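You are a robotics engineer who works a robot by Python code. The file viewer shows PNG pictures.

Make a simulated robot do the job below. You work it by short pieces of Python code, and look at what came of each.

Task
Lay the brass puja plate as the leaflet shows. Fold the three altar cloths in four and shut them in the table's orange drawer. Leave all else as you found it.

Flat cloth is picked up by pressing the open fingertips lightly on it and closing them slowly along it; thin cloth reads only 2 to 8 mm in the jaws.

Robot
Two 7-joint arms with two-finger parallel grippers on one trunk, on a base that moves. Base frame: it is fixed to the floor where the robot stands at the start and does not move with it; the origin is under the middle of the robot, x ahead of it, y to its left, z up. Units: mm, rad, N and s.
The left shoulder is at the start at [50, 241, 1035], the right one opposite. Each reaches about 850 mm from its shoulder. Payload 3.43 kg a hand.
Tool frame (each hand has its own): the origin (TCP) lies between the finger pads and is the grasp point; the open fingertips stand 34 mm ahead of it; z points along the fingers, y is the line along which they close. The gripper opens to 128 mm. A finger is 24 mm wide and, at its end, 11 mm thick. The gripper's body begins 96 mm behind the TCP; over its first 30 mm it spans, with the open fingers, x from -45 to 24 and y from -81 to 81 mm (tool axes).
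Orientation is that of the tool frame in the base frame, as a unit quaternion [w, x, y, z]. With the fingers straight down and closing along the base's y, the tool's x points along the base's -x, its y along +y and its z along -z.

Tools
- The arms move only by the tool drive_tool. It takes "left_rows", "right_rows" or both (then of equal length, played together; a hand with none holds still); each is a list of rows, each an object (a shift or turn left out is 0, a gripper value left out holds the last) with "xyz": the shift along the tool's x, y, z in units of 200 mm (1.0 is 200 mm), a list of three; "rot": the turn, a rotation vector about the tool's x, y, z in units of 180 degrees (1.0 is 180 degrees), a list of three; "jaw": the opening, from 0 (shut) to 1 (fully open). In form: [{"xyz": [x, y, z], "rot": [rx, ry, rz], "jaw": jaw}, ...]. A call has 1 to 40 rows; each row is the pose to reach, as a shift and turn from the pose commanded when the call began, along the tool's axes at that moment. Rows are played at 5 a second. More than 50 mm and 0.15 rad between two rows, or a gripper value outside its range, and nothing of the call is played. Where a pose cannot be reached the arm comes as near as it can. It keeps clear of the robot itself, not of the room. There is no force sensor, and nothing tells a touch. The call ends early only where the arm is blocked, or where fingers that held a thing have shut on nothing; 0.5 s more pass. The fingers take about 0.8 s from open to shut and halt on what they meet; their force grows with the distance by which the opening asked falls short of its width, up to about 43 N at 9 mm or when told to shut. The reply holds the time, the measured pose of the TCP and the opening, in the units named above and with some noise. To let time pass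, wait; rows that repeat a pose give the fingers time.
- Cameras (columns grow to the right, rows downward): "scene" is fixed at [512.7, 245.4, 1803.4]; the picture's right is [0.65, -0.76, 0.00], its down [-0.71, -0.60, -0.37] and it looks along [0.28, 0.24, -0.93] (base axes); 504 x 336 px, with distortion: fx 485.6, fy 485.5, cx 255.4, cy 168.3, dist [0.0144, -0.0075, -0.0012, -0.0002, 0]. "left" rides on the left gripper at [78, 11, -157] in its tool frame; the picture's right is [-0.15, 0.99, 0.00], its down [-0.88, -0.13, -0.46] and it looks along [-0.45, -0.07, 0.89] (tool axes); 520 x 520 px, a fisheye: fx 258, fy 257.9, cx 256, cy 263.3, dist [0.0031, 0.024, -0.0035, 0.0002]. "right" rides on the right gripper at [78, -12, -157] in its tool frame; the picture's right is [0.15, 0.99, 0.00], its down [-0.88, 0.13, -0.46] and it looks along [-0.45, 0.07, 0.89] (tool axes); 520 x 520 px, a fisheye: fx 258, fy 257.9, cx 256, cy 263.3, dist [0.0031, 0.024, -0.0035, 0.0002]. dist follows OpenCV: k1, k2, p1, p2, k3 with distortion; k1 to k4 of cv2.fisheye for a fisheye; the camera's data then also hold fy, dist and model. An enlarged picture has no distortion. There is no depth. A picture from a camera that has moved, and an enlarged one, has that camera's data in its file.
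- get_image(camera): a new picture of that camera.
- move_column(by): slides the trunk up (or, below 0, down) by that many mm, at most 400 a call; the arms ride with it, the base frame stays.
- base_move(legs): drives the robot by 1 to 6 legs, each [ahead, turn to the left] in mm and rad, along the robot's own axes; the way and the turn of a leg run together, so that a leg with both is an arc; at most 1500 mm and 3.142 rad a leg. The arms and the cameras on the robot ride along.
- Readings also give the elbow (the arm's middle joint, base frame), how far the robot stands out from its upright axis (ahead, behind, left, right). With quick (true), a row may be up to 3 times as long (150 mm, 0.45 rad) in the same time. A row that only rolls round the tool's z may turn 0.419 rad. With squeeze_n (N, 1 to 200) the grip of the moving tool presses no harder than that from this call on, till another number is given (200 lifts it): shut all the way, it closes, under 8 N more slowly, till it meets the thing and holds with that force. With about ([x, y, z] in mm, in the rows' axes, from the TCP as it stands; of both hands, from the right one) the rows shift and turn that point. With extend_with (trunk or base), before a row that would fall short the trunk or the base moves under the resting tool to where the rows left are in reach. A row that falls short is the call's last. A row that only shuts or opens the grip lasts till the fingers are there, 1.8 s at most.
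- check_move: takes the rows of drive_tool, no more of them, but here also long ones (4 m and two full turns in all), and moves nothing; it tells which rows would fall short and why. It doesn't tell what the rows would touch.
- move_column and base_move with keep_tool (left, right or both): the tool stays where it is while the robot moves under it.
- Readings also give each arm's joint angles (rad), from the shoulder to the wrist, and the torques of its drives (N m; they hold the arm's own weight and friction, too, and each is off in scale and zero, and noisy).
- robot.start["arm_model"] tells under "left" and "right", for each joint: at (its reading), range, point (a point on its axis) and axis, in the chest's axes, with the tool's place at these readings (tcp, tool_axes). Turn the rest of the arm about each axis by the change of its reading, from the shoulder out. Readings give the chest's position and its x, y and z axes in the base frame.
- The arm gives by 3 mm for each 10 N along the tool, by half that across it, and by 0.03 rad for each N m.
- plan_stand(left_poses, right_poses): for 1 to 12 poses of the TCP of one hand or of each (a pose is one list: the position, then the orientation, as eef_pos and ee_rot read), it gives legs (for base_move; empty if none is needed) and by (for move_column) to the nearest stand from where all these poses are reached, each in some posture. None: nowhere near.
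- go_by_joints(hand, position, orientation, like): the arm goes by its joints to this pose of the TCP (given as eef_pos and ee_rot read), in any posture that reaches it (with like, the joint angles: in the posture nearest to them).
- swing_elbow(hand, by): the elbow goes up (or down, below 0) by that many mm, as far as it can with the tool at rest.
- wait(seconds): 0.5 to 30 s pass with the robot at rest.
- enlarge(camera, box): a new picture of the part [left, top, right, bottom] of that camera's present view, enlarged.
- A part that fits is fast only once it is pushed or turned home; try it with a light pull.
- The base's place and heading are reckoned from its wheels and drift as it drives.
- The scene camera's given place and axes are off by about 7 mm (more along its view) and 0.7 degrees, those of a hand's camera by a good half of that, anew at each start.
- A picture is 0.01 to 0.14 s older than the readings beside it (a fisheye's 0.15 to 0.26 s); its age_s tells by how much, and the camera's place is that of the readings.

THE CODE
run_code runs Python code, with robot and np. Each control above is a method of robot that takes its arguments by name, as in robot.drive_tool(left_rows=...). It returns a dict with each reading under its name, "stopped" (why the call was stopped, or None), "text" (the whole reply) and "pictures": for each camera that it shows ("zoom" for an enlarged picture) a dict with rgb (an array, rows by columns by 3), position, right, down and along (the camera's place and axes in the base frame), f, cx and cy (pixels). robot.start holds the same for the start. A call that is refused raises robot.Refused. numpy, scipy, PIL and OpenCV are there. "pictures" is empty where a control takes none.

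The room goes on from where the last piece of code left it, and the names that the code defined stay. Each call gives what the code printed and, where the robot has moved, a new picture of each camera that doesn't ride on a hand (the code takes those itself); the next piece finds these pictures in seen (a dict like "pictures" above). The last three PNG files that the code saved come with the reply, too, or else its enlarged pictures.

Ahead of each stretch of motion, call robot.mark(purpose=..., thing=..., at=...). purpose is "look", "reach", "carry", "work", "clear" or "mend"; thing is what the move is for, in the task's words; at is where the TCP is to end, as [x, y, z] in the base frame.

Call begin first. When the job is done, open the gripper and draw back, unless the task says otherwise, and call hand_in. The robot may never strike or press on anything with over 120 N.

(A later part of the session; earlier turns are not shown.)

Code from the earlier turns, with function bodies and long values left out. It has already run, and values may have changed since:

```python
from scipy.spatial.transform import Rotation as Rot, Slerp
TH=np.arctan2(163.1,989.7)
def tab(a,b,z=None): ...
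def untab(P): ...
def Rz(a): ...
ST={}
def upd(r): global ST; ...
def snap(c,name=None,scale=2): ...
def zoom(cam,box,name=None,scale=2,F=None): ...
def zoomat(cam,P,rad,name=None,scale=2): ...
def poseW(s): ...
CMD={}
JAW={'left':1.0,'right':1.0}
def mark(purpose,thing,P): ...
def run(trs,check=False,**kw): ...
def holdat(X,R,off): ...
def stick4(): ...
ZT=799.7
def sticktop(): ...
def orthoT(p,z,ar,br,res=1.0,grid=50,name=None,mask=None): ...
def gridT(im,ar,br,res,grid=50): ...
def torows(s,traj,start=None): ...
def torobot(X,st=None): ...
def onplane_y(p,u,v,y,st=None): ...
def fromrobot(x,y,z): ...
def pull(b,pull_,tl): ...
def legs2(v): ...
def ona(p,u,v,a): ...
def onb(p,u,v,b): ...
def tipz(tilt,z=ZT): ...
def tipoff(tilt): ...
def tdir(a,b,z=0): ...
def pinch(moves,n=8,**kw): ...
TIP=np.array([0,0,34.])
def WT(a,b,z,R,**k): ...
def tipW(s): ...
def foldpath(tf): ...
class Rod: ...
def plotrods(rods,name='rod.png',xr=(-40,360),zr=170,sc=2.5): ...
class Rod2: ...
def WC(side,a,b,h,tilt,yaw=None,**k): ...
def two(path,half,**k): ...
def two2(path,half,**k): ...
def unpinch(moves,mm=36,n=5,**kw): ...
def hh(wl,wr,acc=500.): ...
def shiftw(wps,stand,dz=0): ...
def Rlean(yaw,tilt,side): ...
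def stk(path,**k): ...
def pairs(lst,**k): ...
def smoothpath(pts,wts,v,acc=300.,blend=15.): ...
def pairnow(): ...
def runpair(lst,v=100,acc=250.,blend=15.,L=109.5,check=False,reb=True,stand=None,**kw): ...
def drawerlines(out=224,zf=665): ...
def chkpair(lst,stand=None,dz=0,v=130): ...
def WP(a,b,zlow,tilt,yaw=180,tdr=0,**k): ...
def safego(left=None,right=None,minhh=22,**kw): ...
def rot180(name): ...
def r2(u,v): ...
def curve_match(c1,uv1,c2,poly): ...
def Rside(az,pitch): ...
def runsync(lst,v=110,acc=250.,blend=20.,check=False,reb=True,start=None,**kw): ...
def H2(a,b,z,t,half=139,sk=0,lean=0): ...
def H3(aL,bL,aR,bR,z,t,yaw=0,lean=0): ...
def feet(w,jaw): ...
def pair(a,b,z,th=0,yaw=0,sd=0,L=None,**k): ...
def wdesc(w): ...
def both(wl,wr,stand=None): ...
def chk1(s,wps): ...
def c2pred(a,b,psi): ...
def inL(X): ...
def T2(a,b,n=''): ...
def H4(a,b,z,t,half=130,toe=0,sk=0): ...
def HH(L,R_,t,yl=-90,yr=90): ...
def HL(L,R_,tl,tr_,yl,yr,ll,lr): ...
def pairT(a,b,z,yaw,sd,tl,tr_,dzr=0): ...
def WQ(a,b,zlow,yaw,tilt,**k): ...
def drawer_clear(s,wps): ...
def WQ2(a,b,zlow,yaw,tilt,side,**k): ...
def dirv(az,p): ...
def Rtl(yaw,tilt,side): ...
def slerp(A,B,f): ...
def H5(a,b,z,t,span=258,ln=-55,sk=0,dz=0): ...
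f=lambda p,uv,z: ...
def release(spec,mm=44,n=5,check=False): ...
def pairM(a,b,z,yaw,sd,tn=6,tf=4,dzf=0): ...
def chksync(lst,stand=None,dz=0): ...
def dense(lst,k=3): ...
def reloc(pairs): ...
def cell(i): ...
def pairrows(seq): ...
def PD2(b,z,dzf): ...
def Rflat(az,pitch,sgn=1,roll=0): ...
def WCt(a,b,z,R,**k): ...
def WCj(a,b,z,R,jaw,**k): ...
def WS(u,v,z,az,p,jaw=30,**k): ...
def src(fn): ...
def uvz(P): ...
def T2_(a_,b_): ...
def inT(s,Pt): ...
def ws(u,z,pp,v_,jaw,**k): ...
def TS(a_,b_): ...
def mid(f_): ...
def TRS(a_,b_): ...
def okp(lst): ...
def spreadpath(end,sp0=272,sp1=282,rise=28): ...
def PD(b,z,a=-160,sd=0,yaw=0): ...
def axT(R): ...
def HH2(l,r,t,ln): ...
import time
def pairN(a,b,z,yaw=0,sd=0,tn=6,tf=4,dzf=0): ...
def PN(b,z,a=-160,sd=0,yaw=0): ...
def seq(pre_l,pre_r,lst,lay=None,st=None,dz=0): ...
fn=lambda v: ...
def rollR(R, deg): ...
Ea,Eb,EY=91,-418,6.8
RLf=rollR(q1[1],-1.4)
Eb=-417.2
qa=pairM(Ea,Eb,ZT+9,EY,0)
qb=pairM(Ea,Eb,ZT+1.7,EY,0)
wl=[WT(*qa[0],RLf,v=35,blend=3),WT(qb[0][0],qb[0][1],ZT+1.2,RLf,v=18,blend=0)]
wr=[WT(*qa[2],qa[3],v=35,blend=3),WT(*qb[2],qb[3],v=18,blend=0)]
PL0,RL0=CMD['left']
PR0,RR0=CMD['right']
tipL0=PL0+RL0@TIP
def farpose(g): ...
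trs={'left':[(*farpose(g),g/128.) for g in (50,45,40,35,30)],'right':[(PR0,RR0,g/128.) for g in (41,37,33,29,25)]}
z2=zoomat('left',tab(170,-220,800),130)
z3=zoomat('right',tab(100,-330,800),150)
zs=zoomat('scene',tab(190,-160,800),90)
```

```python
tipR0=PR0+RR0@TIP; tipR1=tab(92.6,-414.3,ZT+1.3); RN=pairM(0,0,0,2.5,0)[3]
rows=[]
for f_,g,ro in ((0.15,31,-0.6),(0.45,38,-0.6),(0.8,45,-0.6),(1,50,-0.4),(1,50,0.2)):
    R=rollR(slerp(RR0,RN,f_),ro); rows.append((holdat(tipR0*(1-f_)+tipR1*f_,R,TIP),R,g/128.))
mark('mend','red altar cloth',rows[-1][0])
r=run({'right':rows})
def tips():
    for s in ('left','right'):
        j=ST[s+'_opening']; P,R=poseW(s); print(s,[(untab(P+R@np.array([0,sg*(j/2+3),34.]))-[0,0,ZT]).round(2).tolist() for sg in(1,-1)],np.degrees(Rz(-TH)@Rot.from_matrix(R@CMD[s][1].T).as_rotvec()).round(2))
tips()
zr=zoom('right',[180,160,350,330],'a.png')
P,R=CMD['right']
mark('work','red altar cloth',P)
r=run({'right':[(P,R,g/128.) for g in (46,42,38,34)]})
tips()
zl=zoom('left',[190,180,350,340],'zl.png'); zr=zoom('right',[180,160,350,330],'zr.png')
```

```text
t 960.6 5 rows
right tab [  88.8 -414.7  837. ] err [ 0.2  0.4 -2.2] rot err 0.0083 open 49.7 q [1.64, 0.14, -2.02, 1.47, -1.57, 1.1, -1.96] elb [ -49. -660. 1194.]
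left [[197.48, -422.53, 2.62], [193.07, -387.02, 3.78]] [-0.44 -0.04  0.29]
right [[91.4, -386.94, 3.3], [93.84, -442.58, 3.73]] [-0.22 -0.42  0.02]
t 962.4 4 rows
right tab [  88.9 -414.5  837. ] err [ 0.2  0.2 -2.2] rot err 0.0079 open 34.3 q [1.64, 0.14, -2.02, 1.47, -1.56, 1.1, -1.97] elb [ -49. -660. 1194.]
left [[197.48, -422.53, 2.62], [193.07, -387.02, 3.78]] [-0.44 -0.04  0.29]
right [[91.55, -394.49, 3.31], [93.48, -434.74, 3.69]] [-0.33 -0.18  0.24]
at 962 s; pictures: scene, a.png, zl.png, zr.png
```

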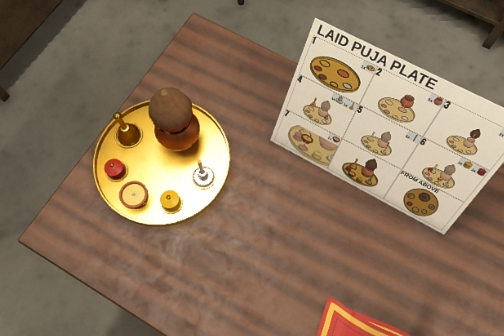

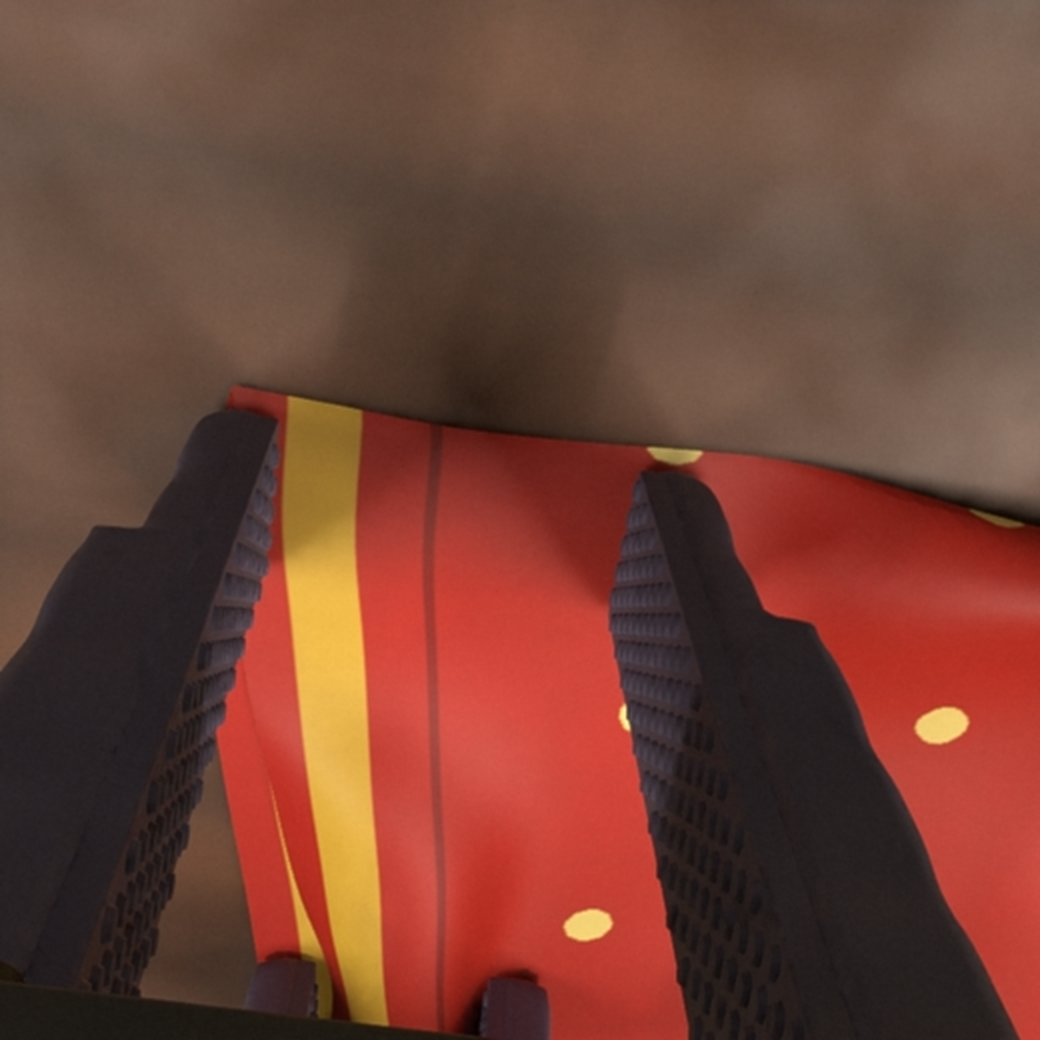

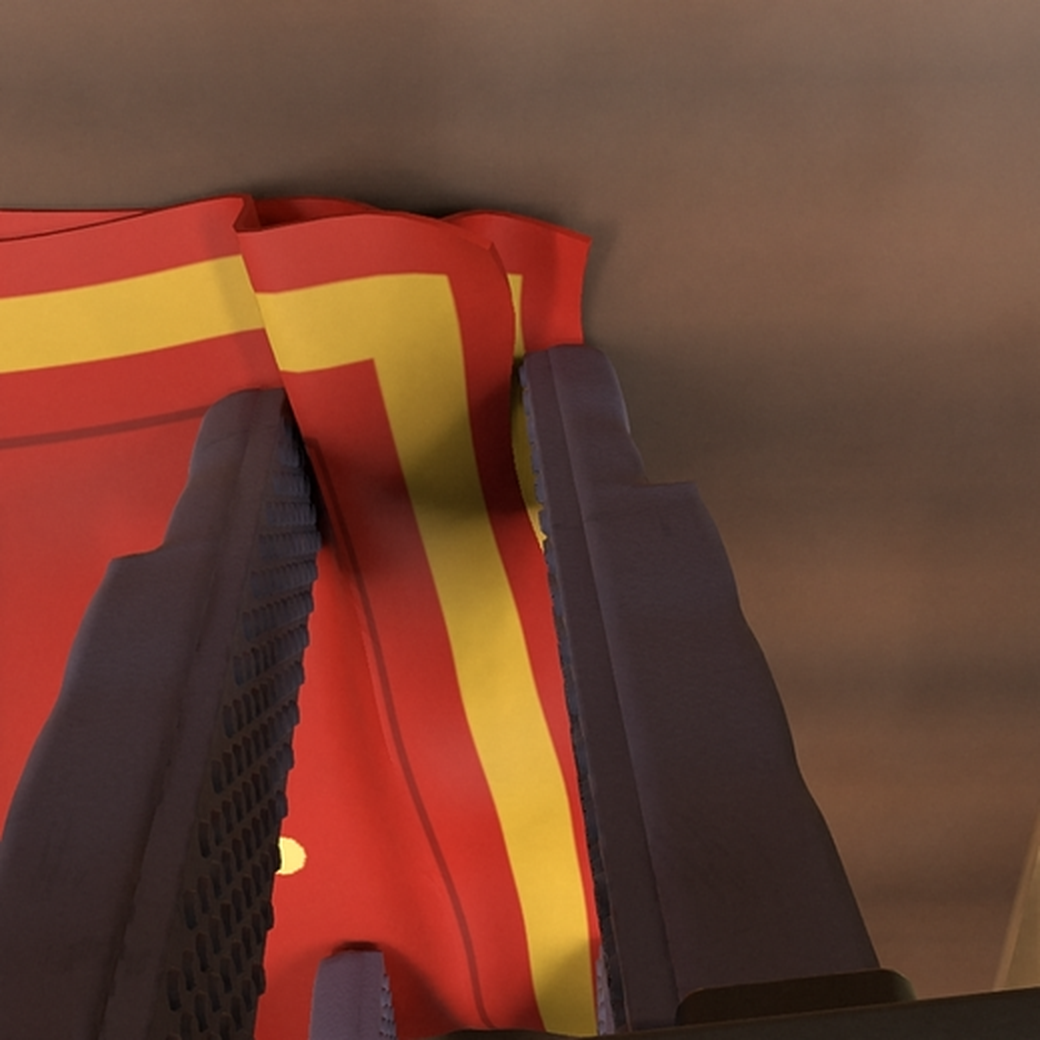

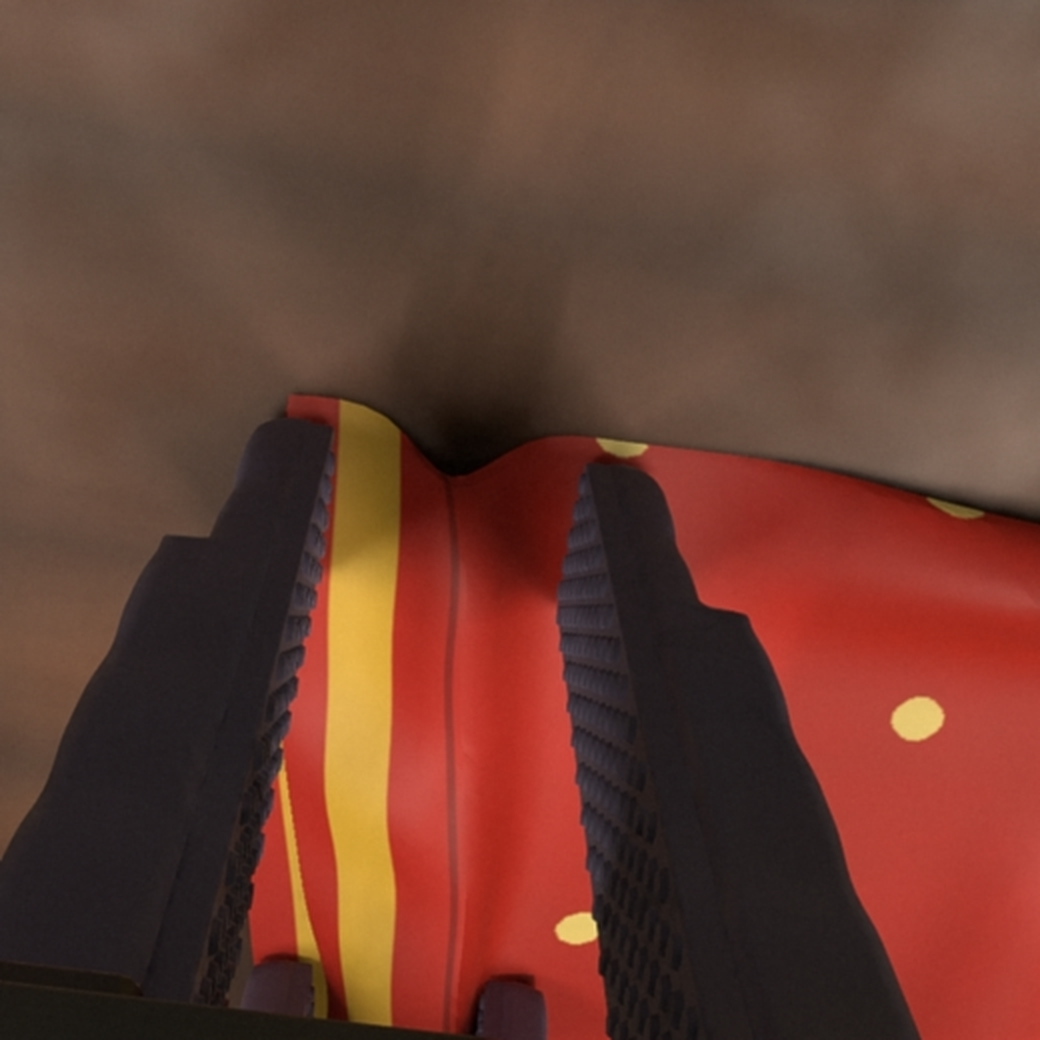

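```python
P,R=CMD['right']
trs={'left':[(*farpose(g),g/128.) for g in (26,22,18,13,7,0,0)],'right':[(P,R,g/128.) for g in (30,25,20,14,7,0,0)]}
mark('work','red altar cloth',P)
r=run(trs); tips()
zl=zoom('left',[200,190,330,320],'zl.png'); zr=zoom('right',[200,180,330,310],'zr.png'); pl=snap('left','l.png')
```

```text
t 964.0 7 rows
left tab [ 195.  -404.9  836.8] err [ 3.5 -0.9 -2. ] rot err 0.0108 open 3.6 q [1.37, -0.29, -1.57, 0.22, 1.48, -1.48, -2.4] elb [ -28. -259. 1125.]
right tab [  88.7 -414.1  836.9] err [ 0.4 -0.1 -2.1] rot err 0.0118 open 2.2 q [1.64, 0.14, -2.02, 1.47, -1.57, 1.1, -1.96] elb [ -49. -660. 1194.]
left [[193.07, -408.4, 3.0], [191.91, -398.88, 3.44]] [-0.6  -0.05  0.14]
right [[92.29, -410.12, 3.38], [92.72, -418.31, 3.45]] [-0.25 -0.42  0.47]
at 964 s; pictures: scene, zl.png, zr.png, l.png
```

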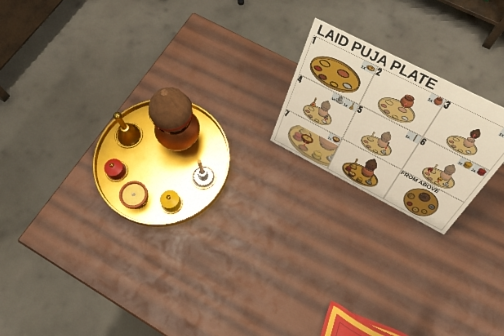

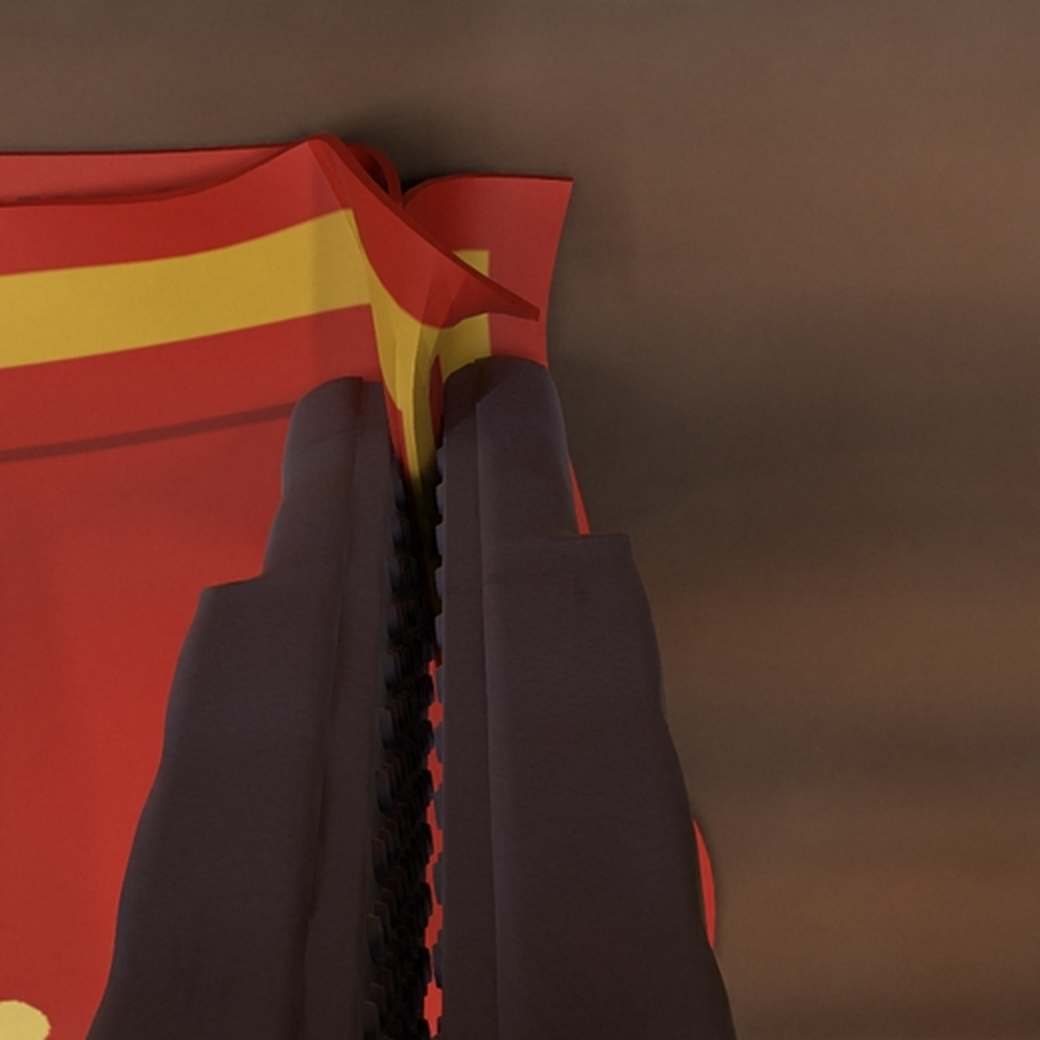

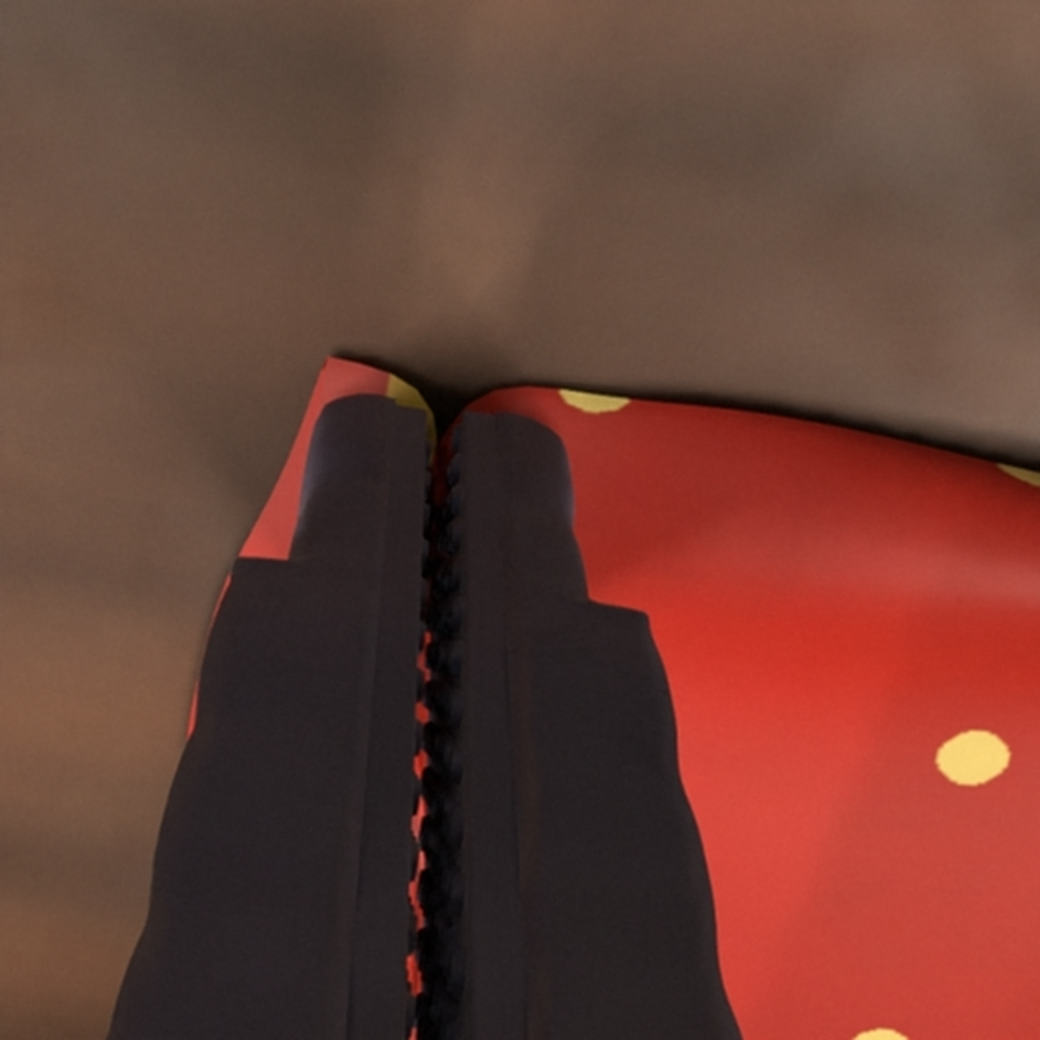

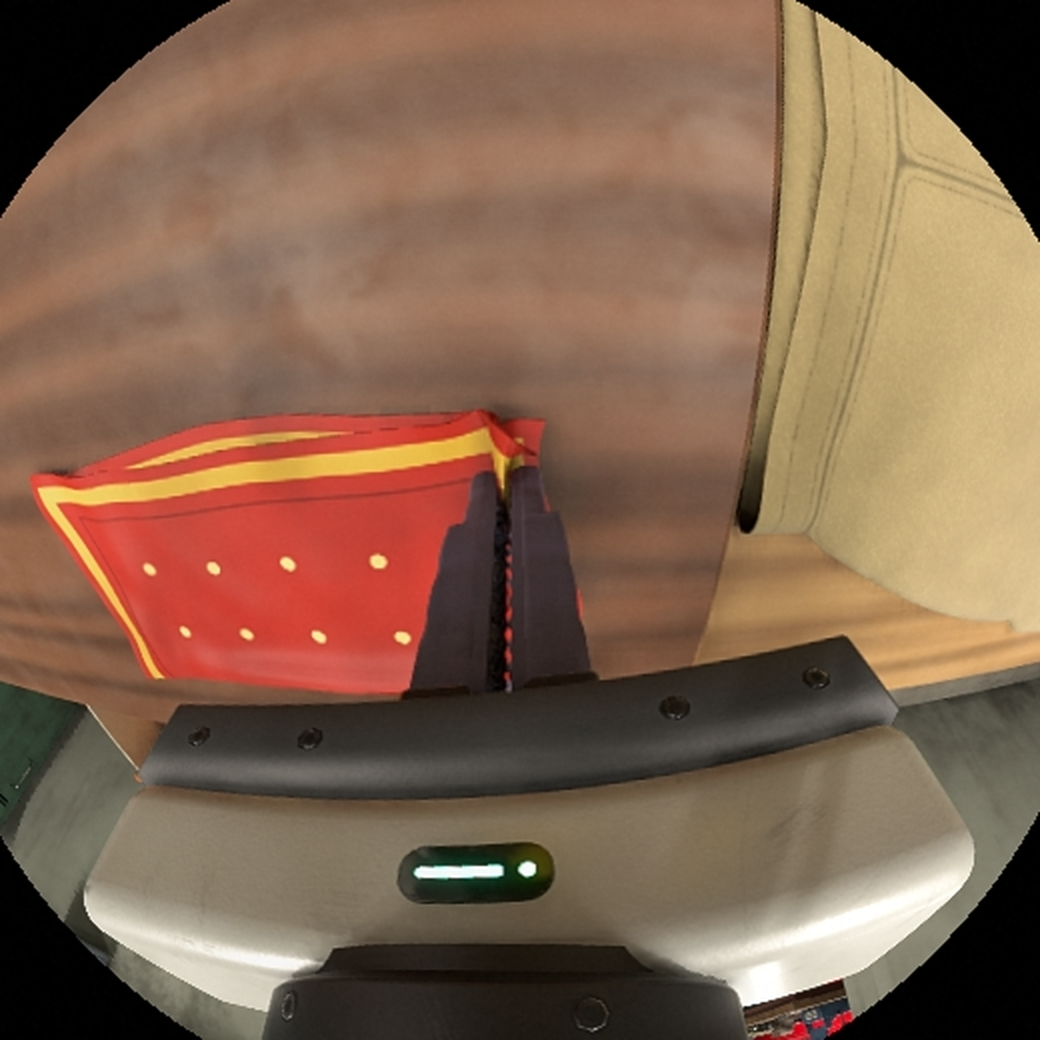

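```python
pr=snap('right')
z2=zoomat('left',tab(170,-280,800),170); z3=zoomat('right',tab(120,-340,800),130)
a=orthoT(z2,803.5,(40,260),(-450,-100),0.35,20,'a.png')
b=orthoT(z3,803.5,(40,260),(-460,-220),0.3,20,'b.png')
zs=zoomat('scene',tab(190,-160,800),90); orthoT(zs,803,(40,260),(-280,-80),0.3,20,'c.png')
print(tipW('left'),tipW('right'))
```

```text
[ 192.49083646 -403.64079448  802.92018338] [  92.50554449 -414.21666012  803.11333802]
at 964 s; pictures: a.png, b.png, c.png
```

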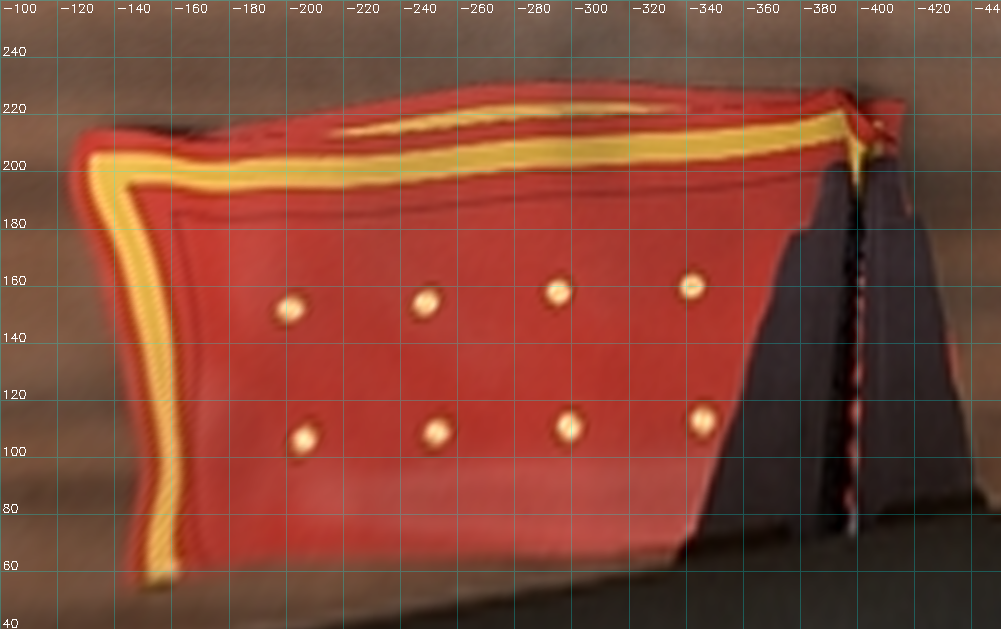

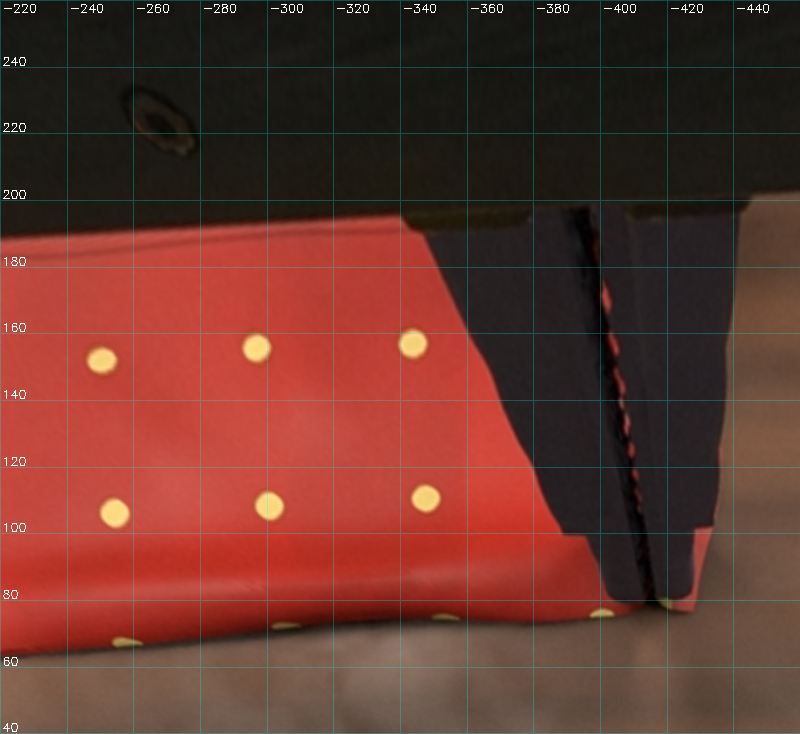

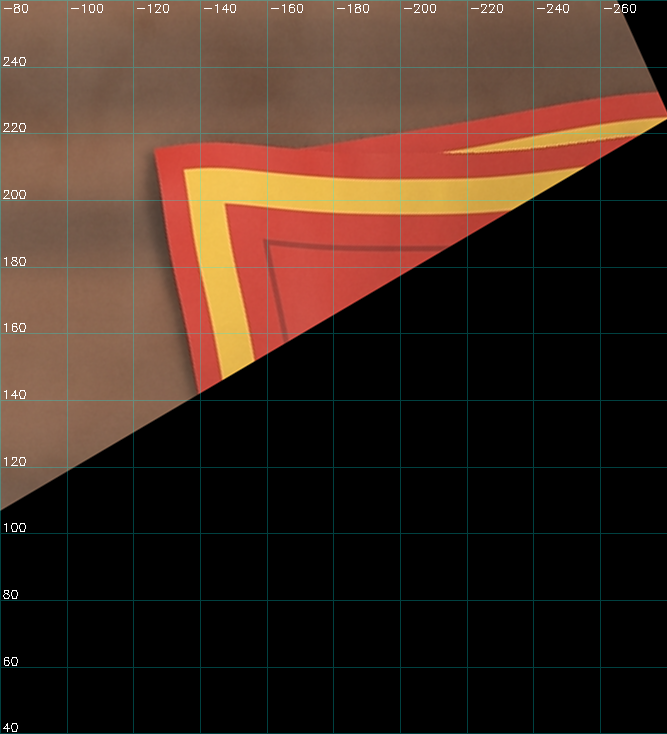

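```python
REL=[102.,0,0.]
up=[pairM(91,-412,ZT+18,6,0),pairM(87,-396,ZT+70,5,0),pairM(80,-362,ZT+135,3,0)]
print(chksync(dense(up)))
mark('carry','red altar cloth',WT(*pairM(25,-340,ZT+310,0,0)[2],up[-1][3])['P'])
runsync(up,v=75,blend=15)
pl=snap('left','l.png'); pr=snap('right'); zl=zoom('left',[130,150,310,330],'zl.png',F=pl); zr=zoom('right',[190,130,370,310],'zr.png',F=pr)
```

```text
every row is in reach
span 101..102 hands 31 {'left': {'table': 5.6}, 'right': {'table': 5.6}}
12 rows; every row is in reach
t 966.8 12 rows
left tab [ 184.5 -356.1  967.5] err [-0.2 -0.4  1.1] rot err 0.0036 open 3.6 q [1.58, 0.14, -1.51, 0.92, 1.6, -1.67, -2.18] elb [  11. -134. 1187.]
right tab [  77.8 -363.4  967.3] err [-1.5  0.9  1.2] rot err 0.0039 open 2.2 q [1.84, 0.07, -1.84, 1.47, -1.37, 1.31, -1.95] elb [ -56. -637. 1261.]
at 967 s; pictures: scene, l.png, zl.png, zr.png
```

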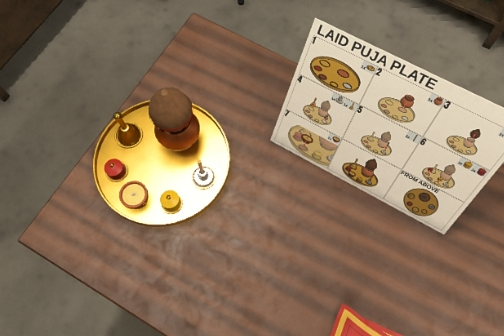

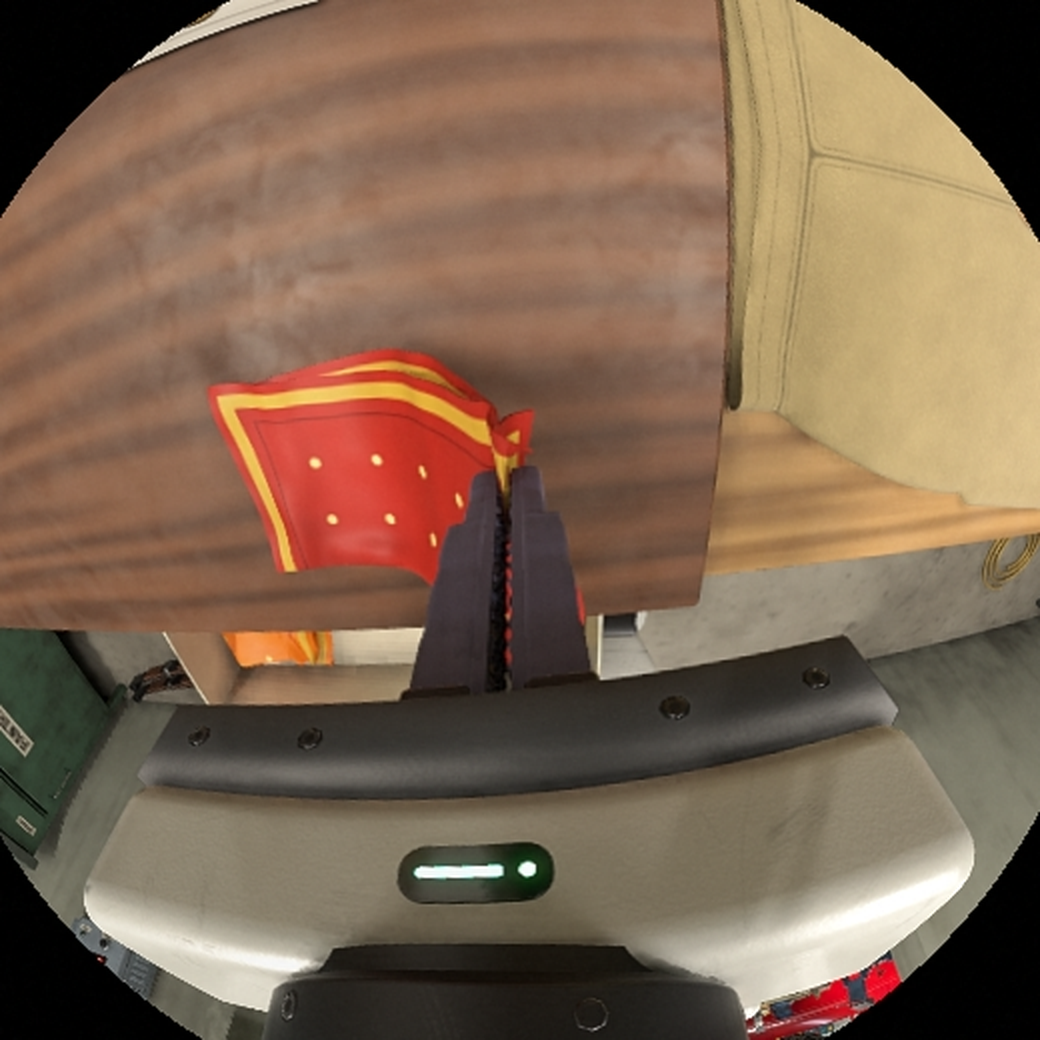

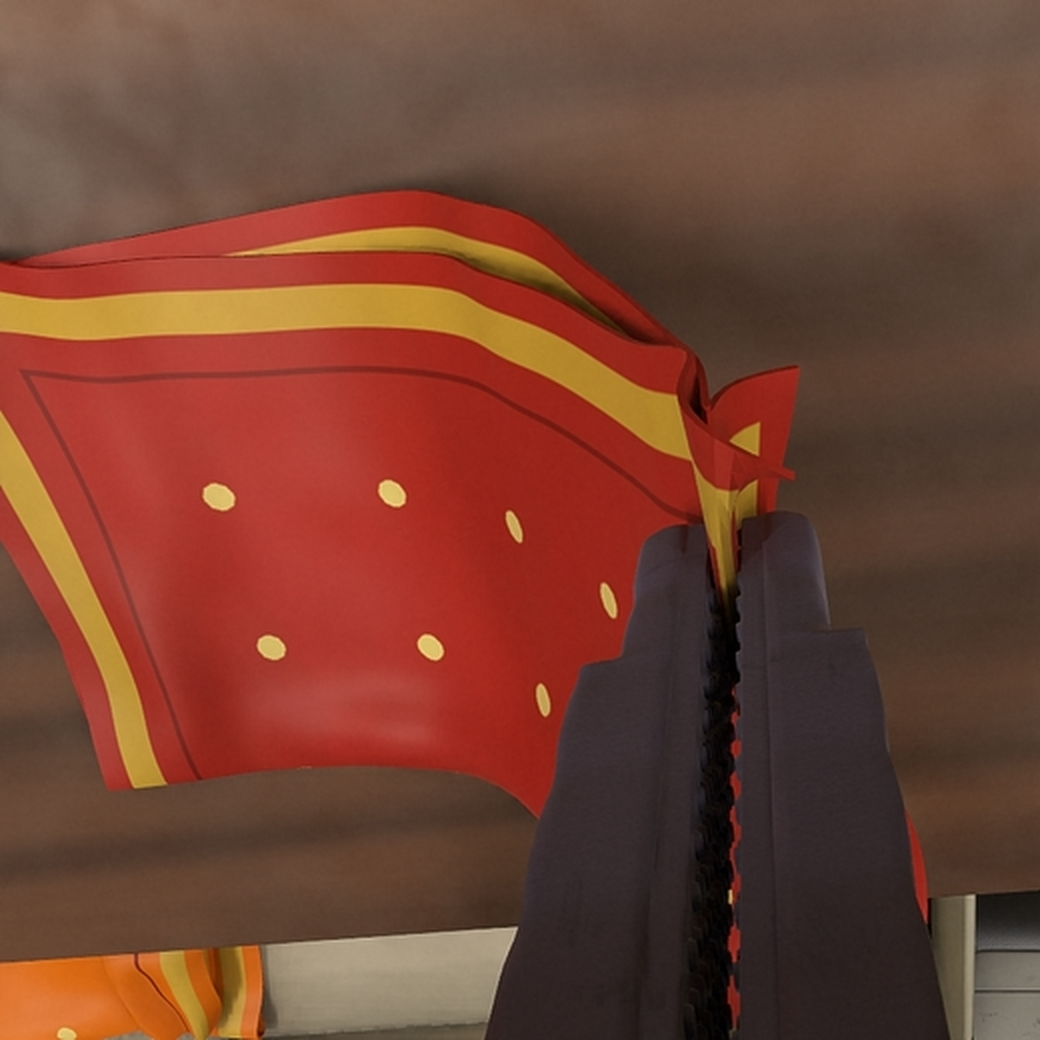

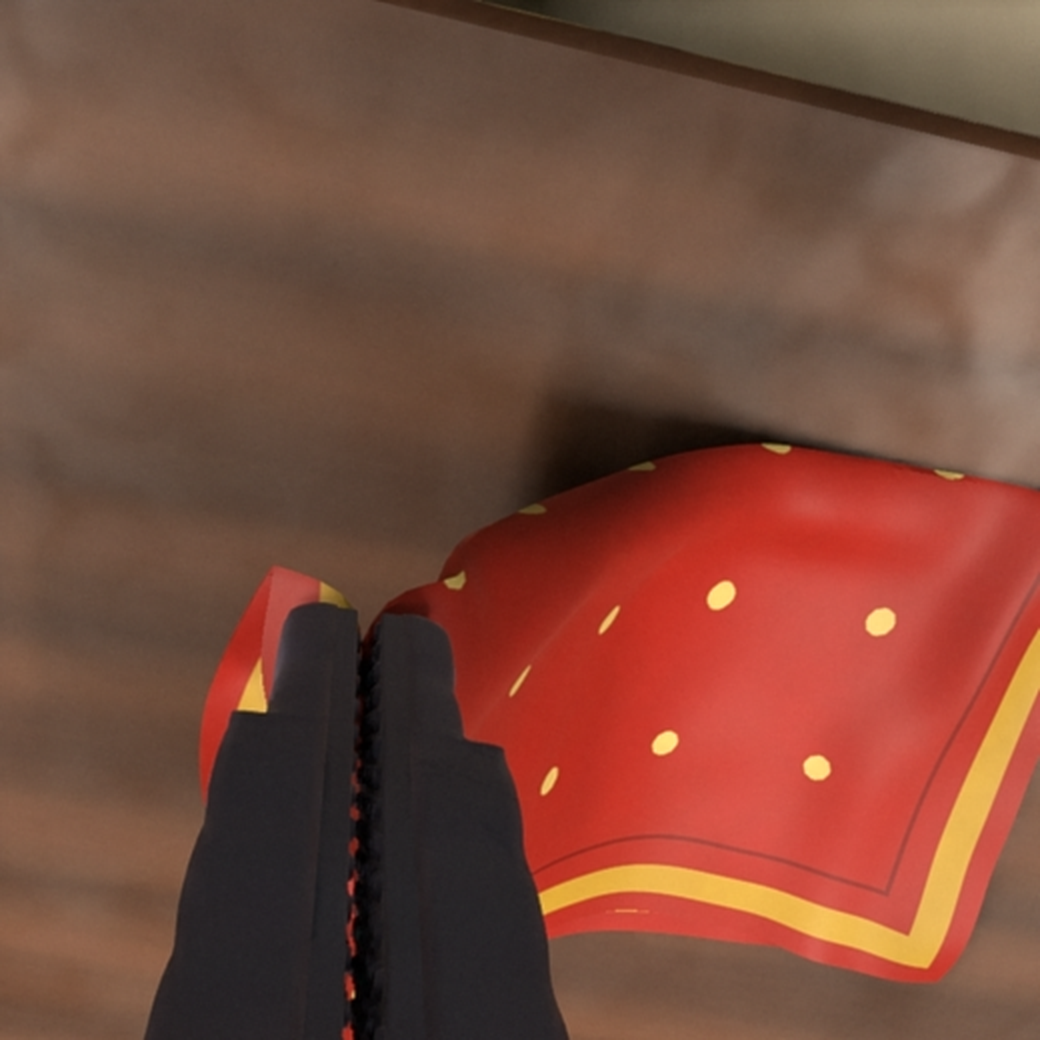

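```python
up=[pairM(68,-335,ZT+200,2,0),pairM(50,-325,ZT+274,0,0),pairM(25,-360,ZT+312,-3,0)]
print(chksync(dense(up)))
mark('carry','red altar cloth',WT(*up[-1][2],up[-1][3])['P'])
runsync(up,v=90,blend=20)
time.sleep(1.0)
pl=snap('left','l.png'); pr=snap('right'); zl=zoom('left',[190,160,310,280],'zl.png',F=pl); zr=zoom('right',[210,140,330,260],'zr.png',F=pr)
```

```text
every row is in reach
span 101..102 hands 35 {'left': {}, 'right': {}}
15 rows; every row is in reach
t 970.1 15 rows
left tab [ 128.8 -366.4 1145.5] err [0.3 1.  0.1] rot err 0.0075 open 3.6 q [1.94, 0.13, -1.54, 0.99, 1.9, -1.88, -2.15] elb [ -11. -134. 1297.]
right tab [  22.  -360.  1145.9] err [-0.5  0.1 -0.4] rot err 0.0006 open 2.2 q [2.14, 0.1, -1.61, 1.48, -1.11, 1.61, -1.82] elb [ -95. -641. 1349.]
at 972 s; pictures: scene, l.png, zl.png, zr.png
```

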